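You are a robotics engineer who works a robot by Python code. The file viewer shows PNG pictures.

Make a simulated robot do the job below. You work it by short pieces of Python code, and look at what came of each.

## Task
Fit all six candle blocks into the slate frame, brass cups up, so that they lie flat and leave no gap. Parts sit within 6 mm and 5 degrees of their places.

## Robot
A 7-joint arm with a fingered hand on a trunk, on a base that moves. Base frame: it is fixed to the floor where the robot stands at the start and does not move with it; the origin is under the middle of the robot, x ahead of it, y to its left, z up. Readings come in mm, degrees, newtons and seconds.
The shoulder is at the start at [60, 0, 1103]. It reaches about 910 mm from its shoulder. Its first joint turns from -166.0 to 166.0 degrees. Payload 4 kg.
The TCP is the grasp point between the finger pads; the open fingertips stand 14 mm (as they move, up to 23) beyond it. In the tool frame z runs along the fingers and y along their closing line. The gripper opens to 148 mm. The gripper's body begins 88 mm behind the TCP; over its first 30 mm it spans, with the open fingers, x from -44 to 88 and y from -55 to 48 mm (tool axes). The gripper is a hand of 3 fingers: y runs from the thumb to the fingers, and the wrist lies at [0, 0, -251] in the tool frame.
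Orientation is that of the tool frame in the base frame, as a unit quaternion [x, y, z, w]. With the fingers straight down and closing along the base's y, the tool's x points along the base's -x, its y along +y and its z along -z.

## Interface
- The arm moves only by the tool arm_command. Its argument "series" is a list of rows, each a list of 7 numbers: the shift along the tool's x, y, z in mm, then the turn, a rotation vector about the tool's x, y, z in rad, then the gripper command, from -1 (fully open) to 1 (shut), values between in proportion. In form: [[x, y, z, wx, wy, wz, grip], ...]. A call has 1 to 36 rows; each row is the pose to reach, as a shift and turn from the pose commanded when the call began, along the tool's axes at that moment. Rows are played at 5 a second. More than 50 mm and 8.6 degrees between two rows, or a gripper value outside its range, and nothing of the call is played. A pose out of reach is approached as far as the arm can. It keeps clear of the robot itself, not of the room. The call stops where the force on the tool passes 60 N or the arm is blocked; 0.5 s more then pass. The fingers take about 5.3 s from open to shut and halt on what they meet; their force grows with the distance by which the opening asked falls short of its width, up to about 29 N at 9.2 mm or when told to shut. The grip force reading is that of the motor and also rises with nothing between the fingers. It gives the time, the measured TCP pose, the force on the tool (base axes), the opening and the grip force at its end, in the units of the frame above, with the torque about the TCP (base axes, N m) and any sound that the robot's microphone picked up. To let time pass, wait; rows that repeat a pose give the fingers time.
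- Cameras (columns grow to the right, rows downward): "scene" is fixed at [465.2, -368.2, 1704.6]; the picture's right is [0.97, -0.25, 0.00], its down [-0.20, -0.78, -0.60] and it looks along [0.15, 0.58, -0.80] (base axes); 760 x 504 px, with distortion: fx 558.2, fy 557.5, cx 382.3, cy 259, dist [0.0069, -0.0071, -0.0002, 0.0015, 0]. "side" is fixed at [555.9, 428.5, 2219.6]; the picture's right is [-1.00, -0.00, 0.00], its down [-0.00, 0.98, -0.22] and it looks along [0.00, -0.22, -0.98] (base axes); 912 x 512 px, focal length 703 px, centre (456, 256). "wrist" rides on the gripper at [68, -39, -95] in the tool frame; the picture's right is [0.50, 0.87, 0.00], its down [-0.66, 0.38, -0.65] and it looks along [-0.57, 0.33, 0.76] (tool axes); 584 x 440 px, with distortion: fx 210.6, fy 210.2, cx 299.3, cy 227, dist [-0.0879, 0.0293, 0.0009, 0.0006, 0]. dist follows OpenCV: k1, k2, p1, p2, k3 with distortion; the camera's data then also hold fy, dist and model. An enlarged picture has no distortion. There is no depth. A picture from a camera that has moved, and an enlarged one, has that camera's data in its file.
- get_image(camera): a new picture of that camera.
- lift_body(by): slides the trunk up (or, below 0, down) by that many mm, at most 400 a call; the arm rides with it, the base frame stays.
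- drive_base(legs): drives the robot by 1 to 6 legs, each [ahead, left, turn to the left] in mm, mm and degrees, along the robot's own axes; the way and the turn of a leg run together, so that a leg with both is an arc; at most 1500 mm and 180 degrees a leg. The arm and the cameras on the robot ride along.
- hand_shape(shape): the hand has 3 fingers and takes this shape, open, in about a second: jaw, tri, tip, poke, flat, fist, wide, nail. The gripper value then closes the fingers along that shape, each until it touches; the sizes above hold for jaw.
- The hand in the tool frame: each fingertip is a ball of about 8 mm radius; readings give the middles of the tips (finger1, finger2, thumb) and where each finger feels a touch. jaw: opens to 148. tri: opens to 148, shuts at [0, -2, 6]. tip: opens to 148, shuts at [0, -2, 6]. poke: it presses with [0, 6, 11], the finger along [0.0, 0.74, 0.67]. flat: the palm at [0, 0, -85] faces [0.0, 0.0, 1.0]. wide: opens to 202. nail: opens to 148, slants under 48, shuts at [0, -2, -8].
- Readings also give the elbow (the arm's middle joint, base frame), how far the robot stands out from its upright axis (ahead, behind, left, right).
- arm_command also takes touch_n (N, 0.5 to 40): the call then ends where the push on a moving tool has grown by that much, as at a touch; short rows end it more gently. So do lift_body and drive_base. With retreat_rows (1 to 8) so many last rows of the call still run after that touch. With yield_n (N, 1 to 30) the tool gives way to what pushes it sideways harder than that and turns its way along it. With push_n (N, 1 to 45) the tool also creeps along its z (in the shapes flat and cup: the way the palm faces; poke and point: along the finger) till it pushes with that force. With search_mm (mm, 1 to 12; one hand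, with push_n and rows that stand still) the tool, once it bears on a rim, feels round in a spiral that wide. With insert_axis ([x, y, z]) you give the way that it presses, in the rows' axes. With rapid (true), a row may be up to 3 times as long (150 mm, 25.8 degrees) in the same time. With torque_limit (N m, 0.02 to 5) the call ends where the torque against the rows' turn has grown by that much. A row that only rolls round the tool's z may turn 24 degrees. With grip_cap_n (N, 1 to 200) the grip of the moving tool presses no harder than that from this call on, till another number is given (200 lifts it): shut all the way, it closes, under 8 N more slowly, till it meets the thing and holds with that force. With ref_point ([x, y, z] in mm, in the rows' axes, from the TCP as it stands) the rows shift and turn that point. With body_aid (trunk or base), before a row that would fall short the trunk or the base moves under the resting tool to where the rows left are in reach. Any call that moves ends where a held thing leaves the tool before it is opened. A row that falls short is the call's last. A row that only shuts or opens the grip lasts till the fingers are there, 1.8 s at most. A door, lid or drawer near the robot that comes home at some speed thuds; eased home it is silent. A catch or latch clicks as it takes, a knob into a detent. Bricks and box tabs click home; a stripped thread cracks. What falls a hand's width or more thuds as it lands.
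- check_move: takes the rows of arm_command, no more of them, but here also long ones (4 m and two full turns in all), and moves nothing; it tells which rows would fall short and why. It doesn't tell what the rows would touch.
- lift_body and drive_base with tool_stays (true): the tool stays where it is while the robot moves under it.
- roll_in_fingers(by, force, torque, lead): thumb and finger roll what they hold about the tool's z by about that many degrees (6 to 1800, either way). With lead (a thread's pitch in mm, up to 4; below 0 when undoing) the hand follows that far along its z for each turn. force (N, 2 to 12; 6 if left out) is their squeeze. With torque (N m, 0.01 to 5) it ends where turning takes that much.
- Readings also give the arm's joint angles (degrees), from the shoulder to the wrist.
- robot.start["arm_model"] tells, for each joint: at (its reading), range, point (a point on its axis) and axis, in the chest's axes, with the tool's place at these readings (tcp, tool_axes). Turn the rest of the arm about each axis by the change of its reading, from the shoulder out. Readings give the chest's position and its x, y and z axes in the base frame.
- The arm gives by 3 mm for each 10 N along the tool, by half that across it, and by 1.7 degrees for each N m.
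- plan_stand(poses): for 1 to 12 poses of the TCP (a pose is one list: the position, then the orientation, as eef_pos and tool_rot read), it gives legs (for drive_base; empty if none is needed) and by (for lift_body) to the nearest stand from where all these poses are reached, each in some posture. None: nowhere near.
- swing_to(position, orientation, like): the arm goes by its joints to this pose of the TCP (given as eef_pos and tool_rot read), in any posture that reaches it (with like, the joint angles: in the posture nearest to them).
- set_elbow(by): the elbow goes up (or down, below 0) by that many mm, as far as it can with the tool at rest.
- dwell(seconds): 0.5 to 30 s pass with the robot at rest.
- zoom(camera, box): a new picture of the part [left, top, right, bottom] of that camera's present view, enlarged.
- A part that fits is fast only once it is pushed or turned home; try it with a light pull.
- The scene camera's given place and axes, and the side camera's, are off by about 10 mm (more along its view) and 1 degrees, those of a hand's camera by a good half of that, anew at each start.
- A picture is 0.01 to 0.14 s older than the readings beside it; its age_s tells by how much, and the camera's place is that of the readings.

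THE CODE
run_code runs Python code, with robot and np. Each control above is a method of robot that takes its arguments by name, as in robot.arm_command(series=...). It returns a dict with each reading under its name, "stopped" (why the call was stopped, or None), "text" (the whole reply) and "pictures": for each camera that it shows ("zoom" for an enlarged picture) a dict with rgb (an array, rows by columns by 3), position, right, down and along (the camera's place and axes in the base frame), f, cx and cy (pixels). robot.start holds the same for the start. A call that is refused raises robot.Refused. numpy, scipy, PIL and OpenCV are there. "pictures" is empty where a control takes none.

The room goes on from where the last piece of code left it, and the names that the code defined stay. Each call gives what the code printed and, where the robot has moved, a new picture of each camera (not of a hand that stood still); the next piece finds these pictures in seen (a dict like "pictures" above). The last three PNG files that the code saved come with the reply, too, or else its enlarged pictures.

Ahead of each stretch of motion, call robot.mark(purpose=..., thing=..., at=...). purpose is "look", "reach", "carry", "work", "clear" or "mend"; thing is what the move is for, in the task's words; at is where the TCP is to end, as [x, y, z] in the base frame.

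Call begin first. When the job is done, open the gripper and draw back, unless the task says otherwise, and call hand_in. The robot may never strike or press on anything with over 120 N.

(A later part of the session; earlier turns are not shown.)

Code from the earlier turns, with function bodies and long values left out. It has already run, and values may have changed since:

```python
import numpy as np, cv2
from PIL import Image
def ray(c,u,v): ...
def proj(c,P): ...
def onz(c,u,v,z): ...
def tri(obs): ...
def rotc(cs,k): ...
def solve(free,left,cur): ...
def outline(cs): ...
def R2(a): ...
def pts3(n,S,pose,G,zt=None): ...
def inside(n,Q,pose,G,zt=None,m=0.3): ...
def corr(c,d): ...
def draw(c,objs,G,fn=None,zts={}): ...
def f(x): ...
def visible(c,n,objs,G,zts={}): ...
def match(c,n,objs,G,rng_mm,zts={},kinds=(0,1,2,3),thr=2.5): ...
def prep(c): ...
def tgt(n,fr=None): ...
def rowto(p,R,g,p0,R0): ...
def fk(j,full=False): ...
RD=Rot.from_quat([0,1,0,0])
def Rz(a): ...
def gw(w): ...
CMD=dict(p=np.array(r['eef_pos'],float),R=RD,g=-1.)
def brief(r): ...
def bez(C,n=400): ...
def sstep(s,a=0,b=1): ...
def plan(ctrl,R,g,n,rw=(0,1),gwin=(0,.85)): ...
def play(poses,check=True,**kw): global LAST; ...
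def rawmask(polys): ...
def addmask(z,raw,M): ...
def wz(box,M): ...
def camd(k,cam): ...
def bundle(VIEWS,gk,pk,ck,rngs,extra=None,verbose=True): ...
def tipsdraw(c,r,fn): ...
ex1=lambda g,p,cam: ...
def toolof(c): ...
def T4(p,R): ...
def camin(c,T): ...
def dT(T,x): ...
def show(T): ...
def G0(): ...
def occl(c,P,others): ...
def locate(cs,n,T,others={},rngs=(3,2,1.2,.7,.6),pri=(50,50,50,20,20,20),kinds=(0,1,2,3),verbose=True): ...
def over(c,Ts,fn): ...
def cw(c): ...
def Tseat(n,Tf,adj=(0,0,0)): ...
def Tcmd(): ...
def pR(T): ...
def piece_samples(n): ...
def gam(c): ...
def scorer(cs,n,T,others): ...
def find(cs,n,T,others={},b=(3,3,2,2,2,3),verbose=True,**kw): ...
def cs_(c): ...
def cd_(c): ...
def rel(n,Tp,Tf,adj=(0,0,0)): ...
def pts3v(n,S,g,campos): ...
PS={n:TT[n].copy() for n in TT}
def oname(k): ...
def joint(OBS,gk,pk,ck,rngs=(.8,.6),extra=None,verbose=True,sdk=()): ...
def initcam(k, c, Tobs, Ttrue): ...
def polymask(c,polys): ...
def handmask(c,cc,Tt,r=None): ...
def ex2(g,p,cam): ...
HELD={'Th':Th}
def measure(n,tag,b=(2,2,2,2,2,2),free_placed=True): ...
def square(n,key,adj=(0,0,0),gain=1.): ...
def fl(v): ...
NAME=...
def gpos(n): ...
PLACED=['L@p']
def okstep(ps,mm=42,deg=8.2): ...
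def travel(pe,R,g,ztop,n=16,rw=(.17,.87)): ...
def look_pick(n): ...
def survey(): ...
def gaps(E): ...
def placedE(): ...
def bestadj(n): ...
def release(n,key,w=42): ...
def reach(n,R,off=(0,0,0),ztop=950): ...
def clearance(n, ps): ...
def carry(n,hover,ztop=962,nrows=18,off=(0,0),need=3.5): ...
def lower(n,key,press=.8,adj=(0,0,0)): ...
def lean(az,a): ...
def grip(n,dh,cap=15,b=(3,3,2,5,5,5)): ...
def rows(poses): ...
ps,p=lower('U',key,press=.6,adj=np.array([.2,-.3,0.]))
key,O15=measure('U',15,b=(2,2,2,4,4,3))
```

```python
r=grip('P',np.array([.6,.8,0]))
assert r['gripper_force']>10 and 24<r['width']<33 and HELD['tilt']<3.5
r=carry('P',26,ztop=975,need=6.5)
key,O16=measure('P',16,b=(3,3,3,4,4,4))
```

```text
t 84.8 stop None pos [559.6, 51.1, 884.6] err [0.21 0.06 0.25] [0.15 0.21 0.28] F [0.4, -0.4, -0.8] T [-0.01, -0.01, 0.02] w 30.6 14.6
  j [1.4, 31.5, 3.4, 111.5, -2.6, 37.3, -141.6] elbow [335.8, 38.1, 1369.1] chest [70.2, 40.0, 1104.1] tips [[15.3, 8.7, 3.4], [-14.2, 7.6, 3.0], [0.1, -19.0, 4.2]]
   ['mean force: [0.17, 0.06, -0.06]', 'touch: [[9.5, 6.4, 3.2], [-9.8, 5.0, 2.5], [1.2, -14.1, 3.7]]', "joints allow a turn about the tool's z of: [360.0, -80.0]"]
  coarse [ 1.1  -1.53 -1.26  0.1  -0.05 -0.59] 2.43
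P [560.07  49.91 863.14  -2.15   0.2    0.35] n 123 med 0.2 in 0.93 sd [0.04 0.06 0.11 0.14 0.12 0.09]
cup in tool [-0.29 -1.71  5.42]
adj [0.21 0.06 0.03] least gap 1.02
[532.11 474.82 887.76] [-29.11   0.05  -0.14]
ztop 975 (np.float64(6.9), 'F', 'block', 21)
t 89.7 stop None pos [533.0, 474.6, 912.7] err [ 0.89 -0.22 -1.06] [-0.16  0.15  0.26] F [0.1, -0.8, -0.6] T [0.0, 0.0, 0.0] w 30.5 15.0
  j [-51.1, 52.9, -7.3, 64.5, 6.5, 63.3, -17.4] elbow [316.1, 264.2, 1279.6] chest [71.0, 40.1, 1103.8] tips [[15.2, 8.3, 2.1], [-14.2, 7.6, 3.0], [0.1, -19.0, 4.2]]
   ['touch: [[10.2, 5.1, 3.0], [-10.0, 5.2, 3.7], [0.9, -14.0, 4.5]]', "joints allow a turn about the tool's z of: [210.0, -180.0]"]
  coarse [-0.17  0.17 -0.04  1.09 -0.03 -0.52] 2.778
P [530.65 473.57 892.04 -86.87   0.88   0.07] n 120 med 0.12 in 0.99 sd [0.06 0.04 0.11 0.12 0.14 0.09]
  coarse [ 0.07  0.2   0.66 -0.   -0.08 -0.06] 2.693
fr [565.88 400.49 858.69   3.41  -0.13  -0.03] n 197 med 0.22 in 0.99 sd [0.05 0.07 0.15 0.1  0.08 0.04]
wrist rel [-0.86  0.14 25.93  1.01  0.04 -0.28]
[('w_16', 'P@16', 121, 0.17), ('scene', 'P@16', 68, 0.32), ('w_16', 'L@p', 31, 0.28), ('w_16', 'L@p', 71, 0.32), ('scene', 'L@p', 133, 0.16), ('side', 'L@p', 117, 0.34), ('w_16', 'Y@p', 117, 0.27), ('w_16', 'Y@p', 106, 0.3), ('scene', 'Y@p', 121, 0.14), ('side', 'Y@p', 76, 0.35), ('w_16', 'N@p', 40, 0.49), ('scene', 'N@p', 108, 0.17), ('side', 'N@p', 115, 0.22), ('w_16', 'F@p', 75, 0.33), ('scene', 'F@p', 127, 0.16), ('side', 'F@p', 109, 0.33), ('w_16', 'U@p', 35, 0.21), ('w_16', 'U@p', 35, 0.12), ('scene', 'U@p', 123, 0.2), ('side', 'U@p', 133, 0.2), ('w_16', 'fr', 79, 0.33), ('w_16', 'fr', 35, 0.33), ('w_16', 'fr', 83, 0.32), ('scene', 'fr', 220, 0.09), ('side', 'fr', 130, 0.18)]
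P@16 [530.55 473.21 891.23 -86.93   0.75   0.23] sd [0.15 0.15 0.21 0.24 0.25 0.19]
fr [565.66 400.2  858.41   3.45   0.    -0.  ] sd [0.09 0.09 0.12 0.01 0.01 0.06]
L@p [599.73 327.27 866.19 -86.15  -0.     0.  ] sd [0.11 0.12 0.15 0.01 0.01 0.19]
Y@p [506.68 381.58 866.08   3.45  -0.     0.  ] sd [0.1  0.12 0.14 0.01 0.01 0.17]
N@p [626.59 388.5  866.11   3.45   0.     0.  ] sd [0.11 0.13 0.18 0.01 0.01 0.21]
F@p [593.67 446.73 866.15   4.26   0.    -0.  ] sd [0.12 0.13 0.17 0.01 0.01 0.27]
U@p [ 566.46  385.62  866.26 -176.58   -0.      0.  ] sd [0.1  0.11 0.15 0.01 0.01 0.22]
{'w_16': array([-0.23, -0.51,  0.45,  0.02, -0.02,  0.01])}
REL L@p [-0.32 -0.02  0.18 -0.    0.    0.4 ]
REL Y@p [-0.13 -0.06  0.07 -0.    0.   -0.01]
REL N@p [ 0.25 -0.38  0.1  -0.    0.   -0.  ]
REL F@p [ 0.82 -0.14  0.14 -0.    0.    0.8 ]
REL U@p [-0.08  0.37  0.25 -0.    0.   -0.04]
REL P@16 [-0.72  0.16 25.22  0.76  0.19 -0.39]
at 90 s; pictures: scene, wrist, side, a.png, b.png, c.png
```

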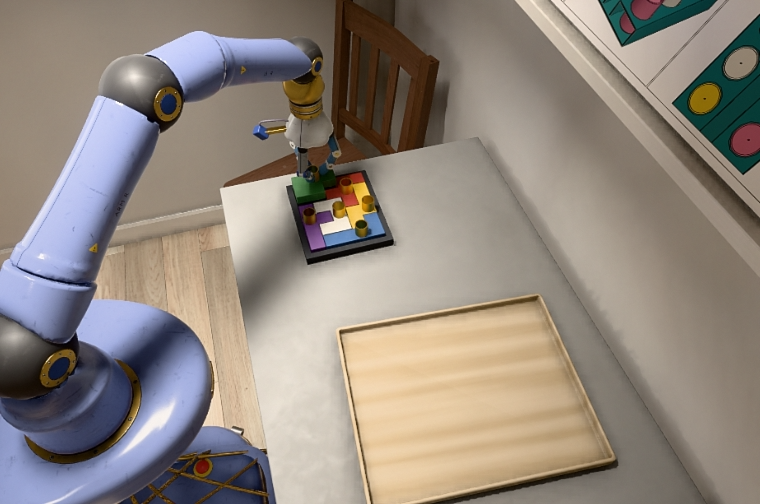

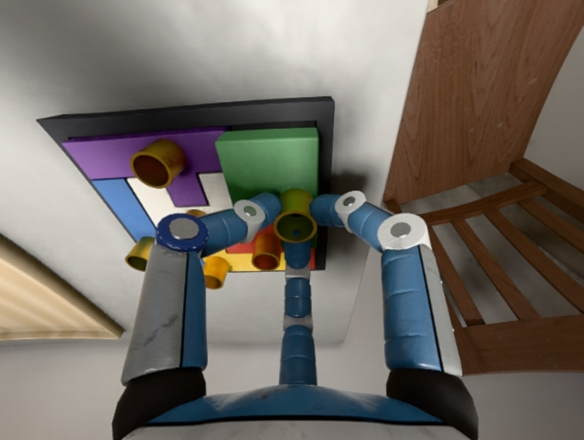

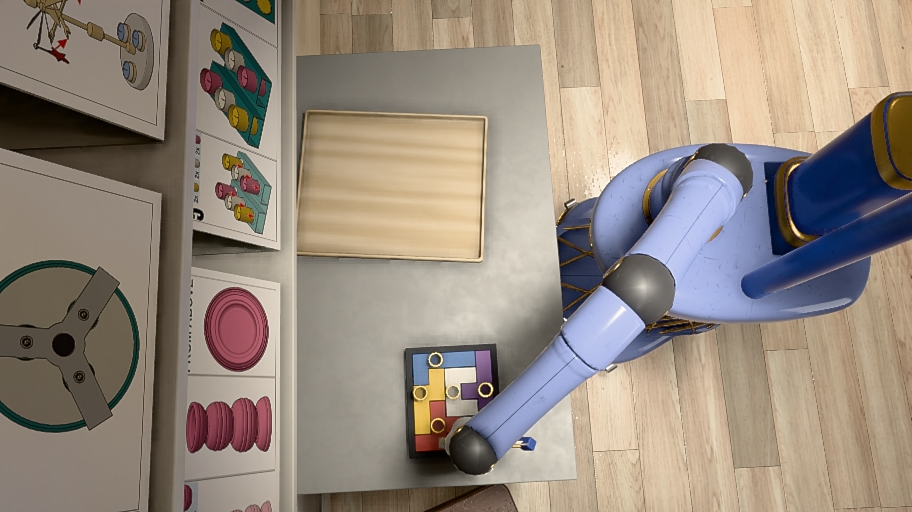

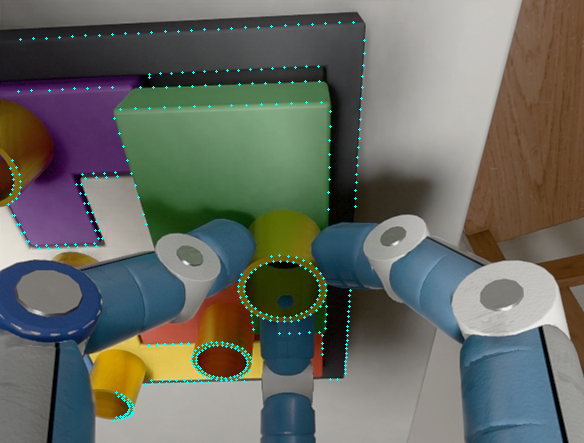

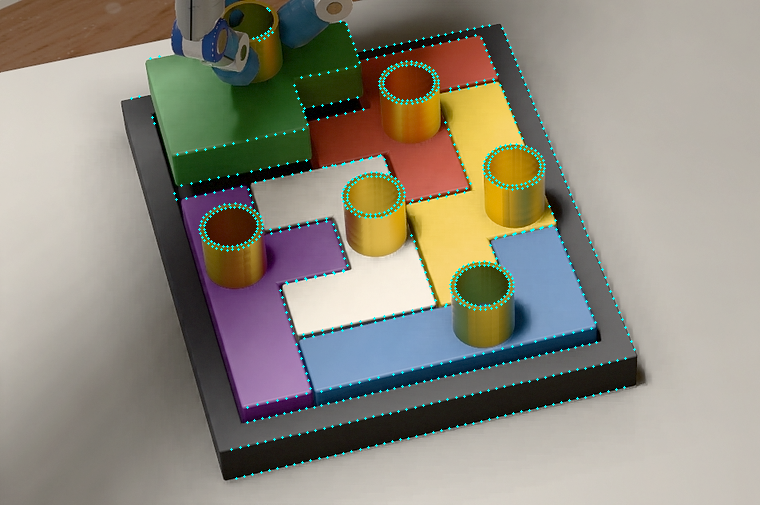

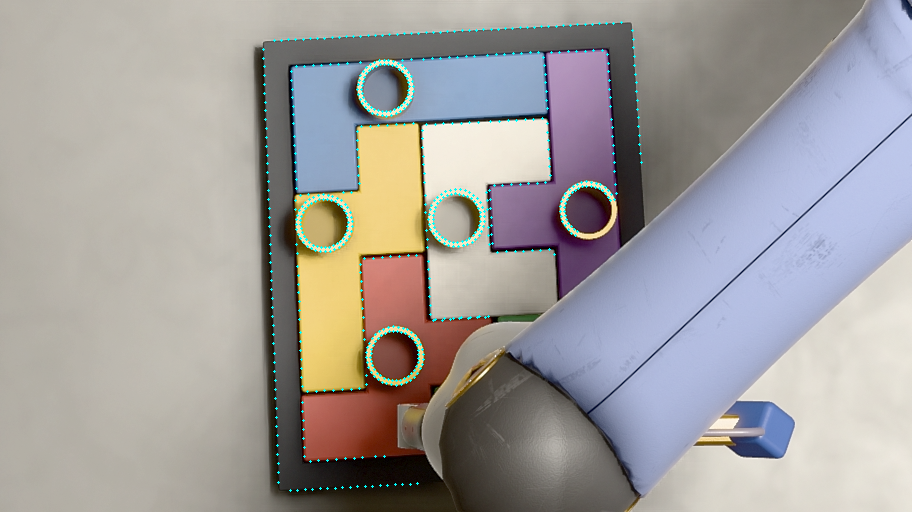

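```python
ps,p=lower('P',key,press=.7,adj=np.array([.1,.1,0.]))
robot.mark(purpose='carry',thing=NAME['P'],at=fl(p))
r=play(ps,touch_n=4)
key,O17=measure('P',17,b=(2,2,2,4,4,3))
```

```text
goal [532.83 475.11 887.82] from [532.11 474.82 913.76]
t 92.2 stop None pos [532.1, 474.7, 886.6] err [-0.73 -0.41 -1.22] [ 0.03  0.05 -0.1 ] F [-0.6, 0.1, 0.9] T [0.03, -0.01, -0.01] w 30.5 14.5
  j [-51.4, 55.1, -7.3, 65.0, 6.1, 60.8, -17.0] elbow [319.2, 269.8, 1267.7] chest [71.0, 40.1, 1103.8] tips [[15.2, 8.3, 2.1], [-14.2, 7.6, 3.0], [0.1, -19.0, 4.2]]
   ['touch: [[9.6, 5.5, 3.0], [-10.0, 4.4, 3.1], [1.3, -13.7, 4.3]]', "joints allow a turn about the tool's z of: [210.0, -180.0]"]
  coarse [-0.07 -0.12  0.23 -0.33  0.18 -0.1 ] 2.533
P [531.   473.16 866.91 -86.78   0.08  -0.21] n 113 med 0.21 in 0.95 sd [0.08 0.05 0.11 0.13 0.18 0.11]
  coarse [-2.96  0.18  1.06  0.3  -0.16  0.12] 3.114
fr [562.66 400.36 859.2    3.52   0.22  -0.09] n 154 med 0.11 in 0.94 sd [0.05 0.07 0.19 0.12 0.09 0.04]
wrist rel [ 2.82 -0.2  -0.11 -0.14 -0.11 -0.3 ]
[('w_17', 'P@17', 107, 0.15), ('scene', 'P@17', 45, 0.58), ('w_17', 'L@p', 16, 0.87), ('w_17', 'L@p', 70, 0.83), ('scene', 'L@p', 133, 0.19), ('side', 'L@p', 117, 0.34), ('w_17', 'Y@p', 75, 0.93), ('w_17', 'Y@p', 74, 0.64), ('scene', 'Y@p', 116, 0.13), ('side', 'Y@p', 82, 0.42), ('w_17', 'N@p', 10, 1.27), ('scene', 'N@p', 107, 0.16), ('side', 'N@p', 115, 0.22), ('w_17', 'F@p', 66, 0.81), ('scene', 'F@p', 129, 0.18), ('side', 'F@p', 108, 0.34), ('w_17', 'U@p', 19, 0.23), ('w_17', 'U@p', 31, 0.2), ('scene', 'U@p', 124, 0.17), ('side', 'U@p', 136, 0.35), ('w_17', 'fr', 41, 0.16), ('w_17', 'fr', 24, 0.08), ('w_17', 'fr', 59, 0.14), ('scene', 'fr', 236, 0.16), ('side', 'fr', 130, 0.16)]
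P@17 [533.56 472.9  866.28 -86.66   0.25  -0.05] sd [0.21 0.16 0.27 0.28 0.35 0.24]
fr [565.51 400.11 858.53   3.52  -0.    -0.  ] sd [0.1  0.1  0.13 0.01 0.01 0.06]
L@p [599.73 327.27 866.24 -86.17   0.     0.  ] sd [0.11 0.12 0.16 0.01 0.01 0.2 ]
Y@p [506.63 381.51 866.2    3.47  -0.     0.  ] sd [0.11 0.13 0.15 0.01 0.01 0.21]
N@p [626.58 388.47 866.18   3.45   0.     0.  ] sd [0.11 0.14 0.19 0.01 0.01 0.21]
F@p [593.67 446.71 866.22   4.27   0.    -0.  ] sd [0.12 0.13 0.17 0.01 0.01 0.27]
U@p [ 566.48  385.62  866.14 -176.65    0.      0.  ] sd [0.1  0.12 0.15 0.01 0.01 0.22]
{'w_17': array([-0.59,  1.26,  2.44, -0.13,  0.1 ,  0.05])}
REL L@p [-0.25  0.03  0.11  0.    0.    0.31]
REL Y@p [-0.05  0.02  0.07  0.    0.   -0.05]
REL N@p [ 0.38 -0.4   0.05  0.    0.   -0.07]
REL F@p [ 1.03 -0.11  0.1   0.    0.    0.75]
REL U@p [ 0.08  0.44  0.01  0.    0.   -0.16]
REL P@17 [ 2.51 -0.22  0.16  0.25 -0.06 -0.18]
at 92 s; pictures: scene, wrist, side, a.png, b.png, c.png
```

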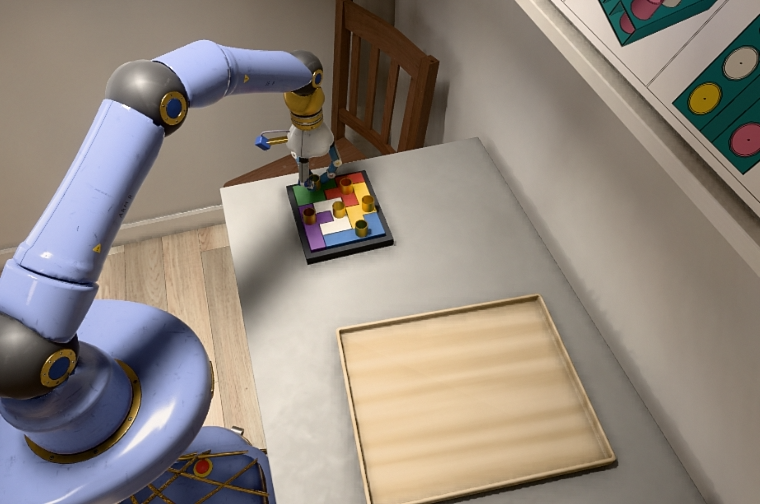

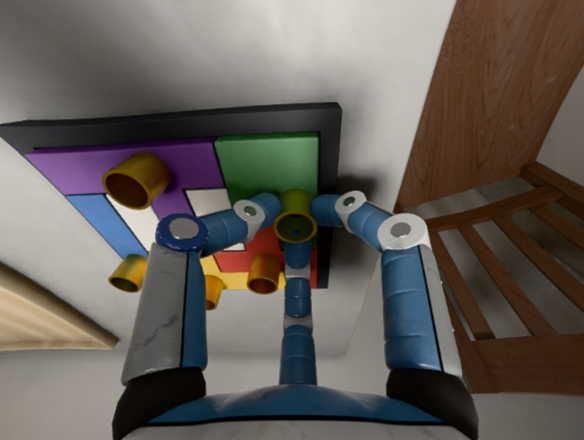

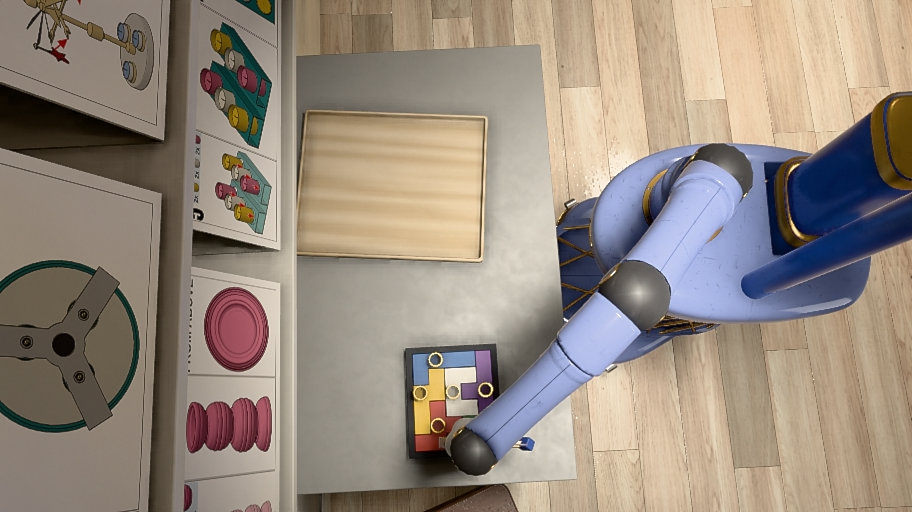

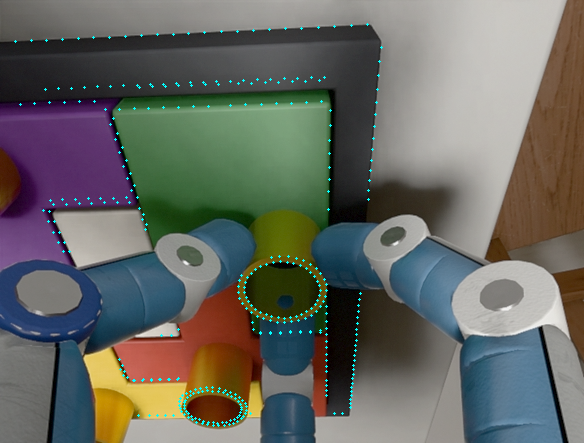

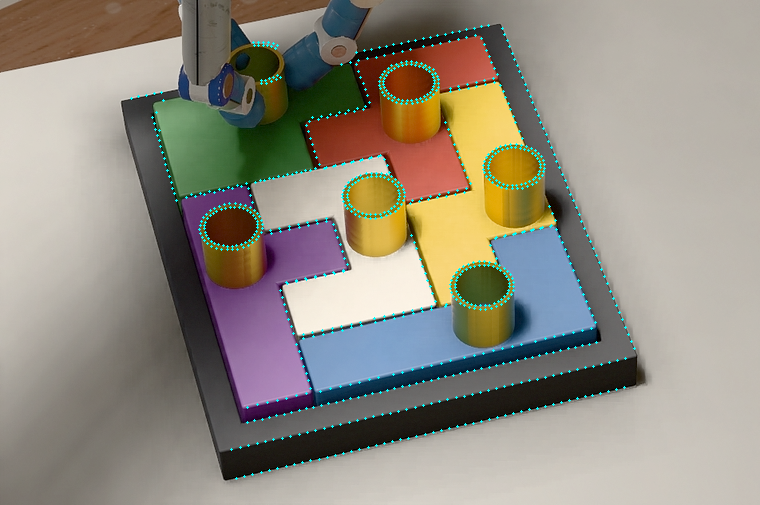

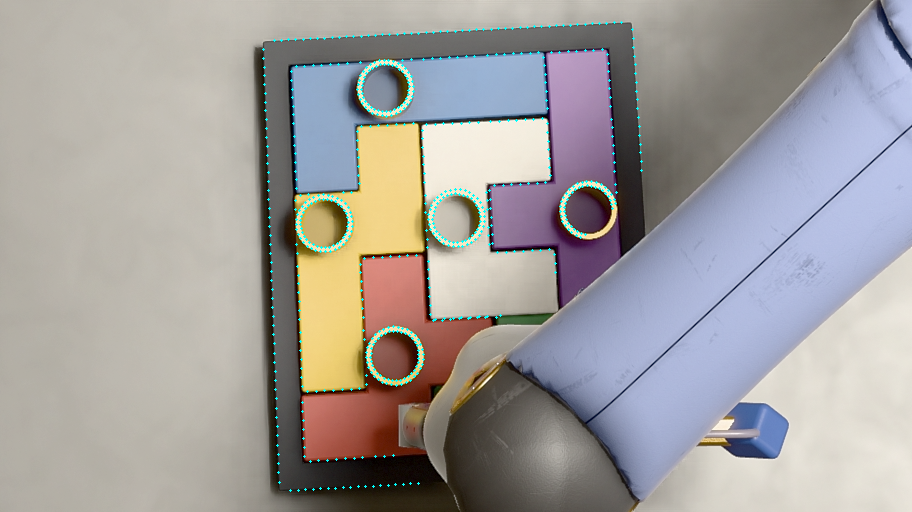

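```python
PS[key]=Tseat('P',PS['fr'])
release('P',key,w=42)
p0=CMD['p'];pe=np.array([420,330,1030.])
ps=plan([p0+[0,0,60],p0+[0,0,110],pe],Rz(-29)*RD,gw(70),12,gwin=(.35,1))
robot.mark(purpose='clear',thing='slate frame with the candle blocks',at=fl(pe))
r=play(ps)
C,D=survey()
Image.fromarray(C['rgb']).save('a.png');Image.fromarray(D['rgb']).save('b.png')
al=PLACED+['fr'];O=[(k,c,q,al,1) for q in PLACED for k,c in(('scene',C),('side',D))]
joint(O,[],{q:'free' for q in PLACED},[],rngs=(.8,.6),verbose=False)
for q in PLACED: print('free fit',q,rel(oname(q),PS[q],PS['fr']))
```

```text
t 93.7 stop None pos [532.2, 474.9, 886.3] err [-0.63 -0.21 -1.52] [ 0.03  0.05 -0.1 ] F [-0.1, -0.7, 0.1] T [-0.01, -0.02, -0.01] w 42.1 0.1
  j [-51.4, 55.2, -7.3, 64.8, 6.1, 60.8, -17.0] elbow [318.3, 270.1, 1267.8] chest [71.0, 40.1, 1103.8] tips [[23.2, 13.5, 6.5], [-24.2, 14.0, 5.8], [-0.2, -29.2, 5.9]]
   ['mean force: [-0.21, 0.02, 0.33]', "joints allow a turn about the tool's z of: [210.0, -180.0]"]
t 96.5 stop None pos [420.2, 330.2, 1032.2] err [0.2 0.2 2.2] [-0.14 -0.08  0.04] F [0.0, 0.0, 0.0] T [0.02, -0.04, 0.01] w 69.5 0.1
  j [-53.9, 14.1, -10.3, 108.0, 2.7, 58.1, -18.6] elbow [201.6, 131.3, 1420.3] chest [70.9, 40.0, 1103.3] tips [[37.7, 21.8, 6.1], [-38.1, 21.6, 6.5], [0.3, -42.9, 5.6]]
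   ["joints allow a turn about the tool's z of: [240.0, -160.0]"]
[('scene', 'L@p', 132, 0.14), ('side', 'L@p', 117, 0.24), ('scene', 'Y@p', 122, 0.17), ('side', 'Y@p', 118, 0.37), ('scene', 'N@p', 106, 0.17), ('side', 'N@p', 115, 0.21), ('scene', 'F@p', 128, 0.12), ('side', 'F@p', 128, 0.34), ('scene', 'U@p', 121, 0.22), ('side', 'U@p', 146, 0.17), ('scene', 'P@p', 119, 0.22), ('side', 'P@p', 130, 0.31), ('scene', 'fr', 236, 0.11), ('side', 'fr', 196, 0.25)]
fr [565.72 400.17 858.47   3.48  -0.    -0.  ] sd [0.06 0.06 0.06 0.01 0.01 0.04]
L@p [599.71 327.32 866.12 -86.25   0.     0.  ] sd [0.07 0.09 0.13 0.01 0.01 0.14]
Y@p [506.6  381.5  866.16   3.45   0.     0.  ] sd [0.07 0.1  0.14 0.01 0.01 0.15]
N@p [626.58 388.47 866.18   3.44   0.     0.  ] sd [0.07 0.09 0.14 0.01 0.01 0.15]
F@p [593.63 446.65 866.21   4.26   0.    -0.  ] sd [0.07 0.09 0.13 0.01 0.01 0.2 ]
U@p [ 566.46  385.52  866.28 -176.6     0.      0.  ] sd [0.06 0.08 0.13 0.01 0.01 0.16]
P@p [530.82 472.53 866.18 -86.81   0.     0.  ] sd [0.07 0.09 0.14 0.01 0.01 0.2 ]
{}
REL L@p [-0.42  0.05  0.05  0.    0.    0.28]
REL Y@p [-0.28 -0.08  0.09  0.    0.   -0.03]
REL N@p [ 0.17 -0.4   0.11  0.    0.   -0.04]
REL F@p [ 0.74 -0.2   0.14  0.    0.    0.78]
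REL U@p [-0.15  0.3   0.21  0.    0.   -0.08]
REL P@p [-0.51 -0.48  0.11  0.    0.   -0.29]
L@p [599.68 327.38 866.14 -86.13   0.3    0.14] sd [0.08 0.11 0.15 0.26 0.19 0.16]
Y@p [506.39 381.54 866.16   3.66   0.09   0.62] sd [0.11 0.12 0.16 0.22 0.3  0.16]
N@p [626.53 388.49 866.2    3.44   0.12   0.17] sd [0.11 0.11 0.16 0.19 0.28 0.16]
F@p [593.64 446.63 866.25   4.26   0.01  -0.05] sd [0.1  0.1  0.14 0.19 0.25 0.2 ]
U@p [ 566.43  385.53  866.29 -176.57    0.04    0.16] sd [0.08 0.1  0.15 0.2  0.24 0.17]
P@p [530.77 472.55 866.22 -86.76   0.15   0.18] sd [0.11 0.11 0.15 0.27 0.28 0.22]
{}
free fit L@p [-0.45  0.12  0.07  0.31  0.12  0.39]
free fit Y@p [-0.48 -0.03  0.09  0.13  0.61  0.18]
free fit N@p [ 0.12 -0.39  0.13  0.13  0.16 -0.04]
free fit F@p [ 0.76 -0.22  0.18  0.   -0.05  0.78]
free fit U@p [-0.18  0.31  0.22  0.05  0.16 -0.05]
free fit P@p [-0.56 -0.47  0.15  0.16  0.17 -0.23]
at 97 s; pictures: scene, wrist, side, c.png, a.png, b.png
```

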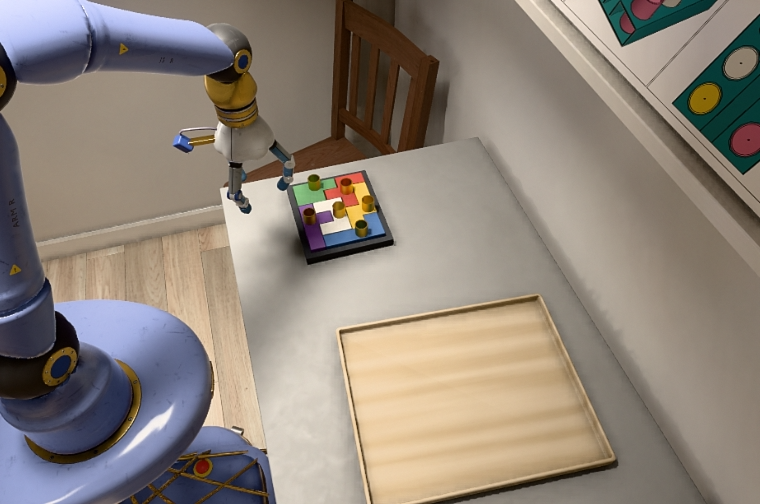

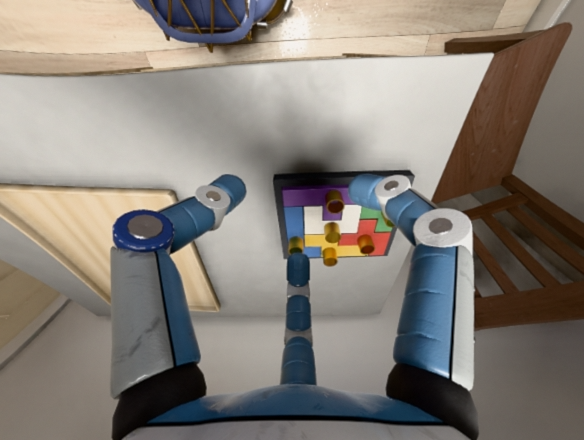

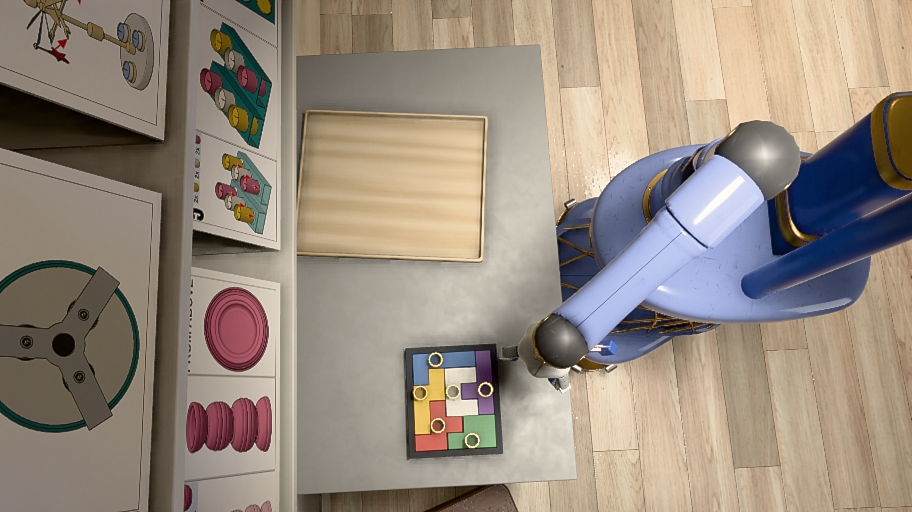

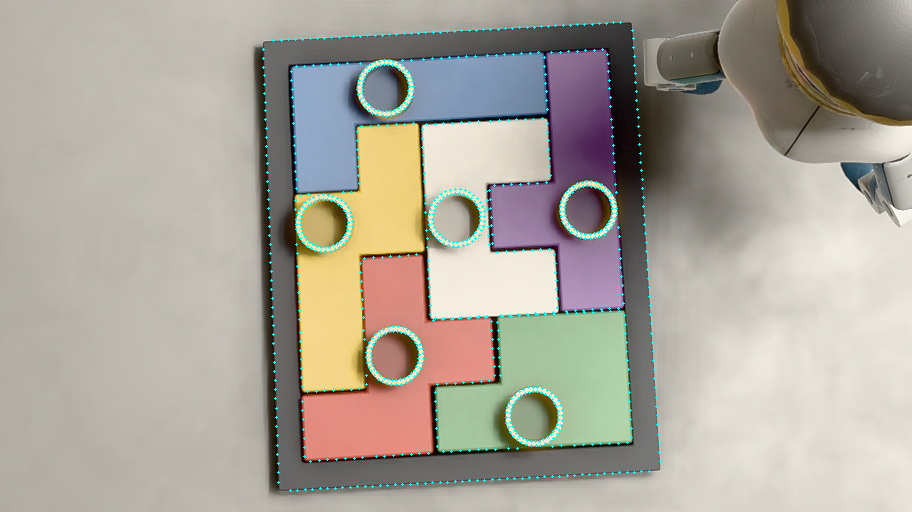

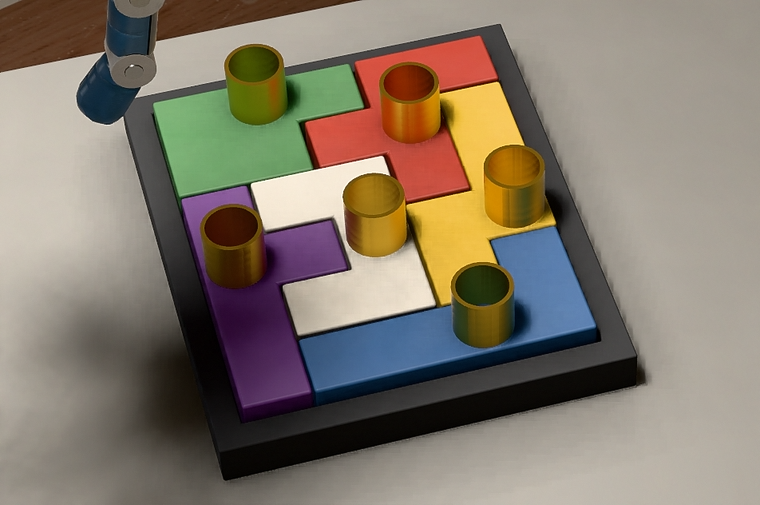

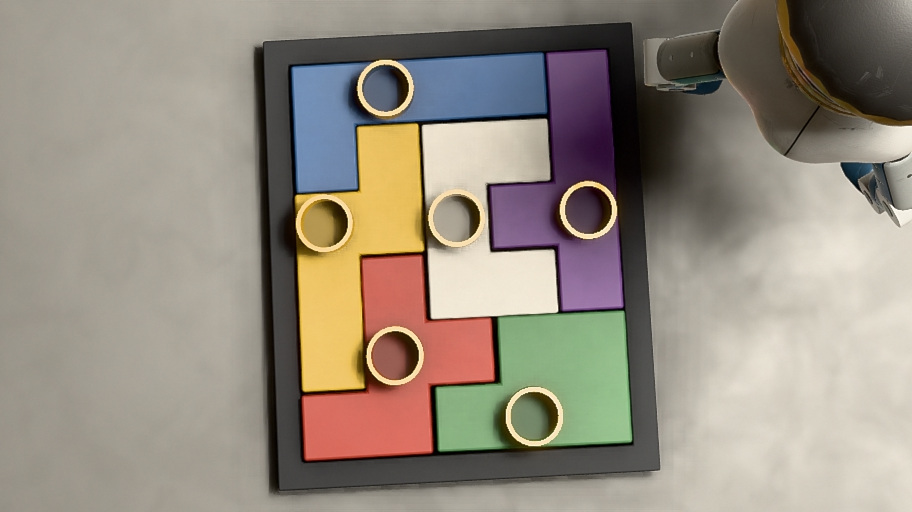

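Request:
hand_in()

```text
Handed in.
```

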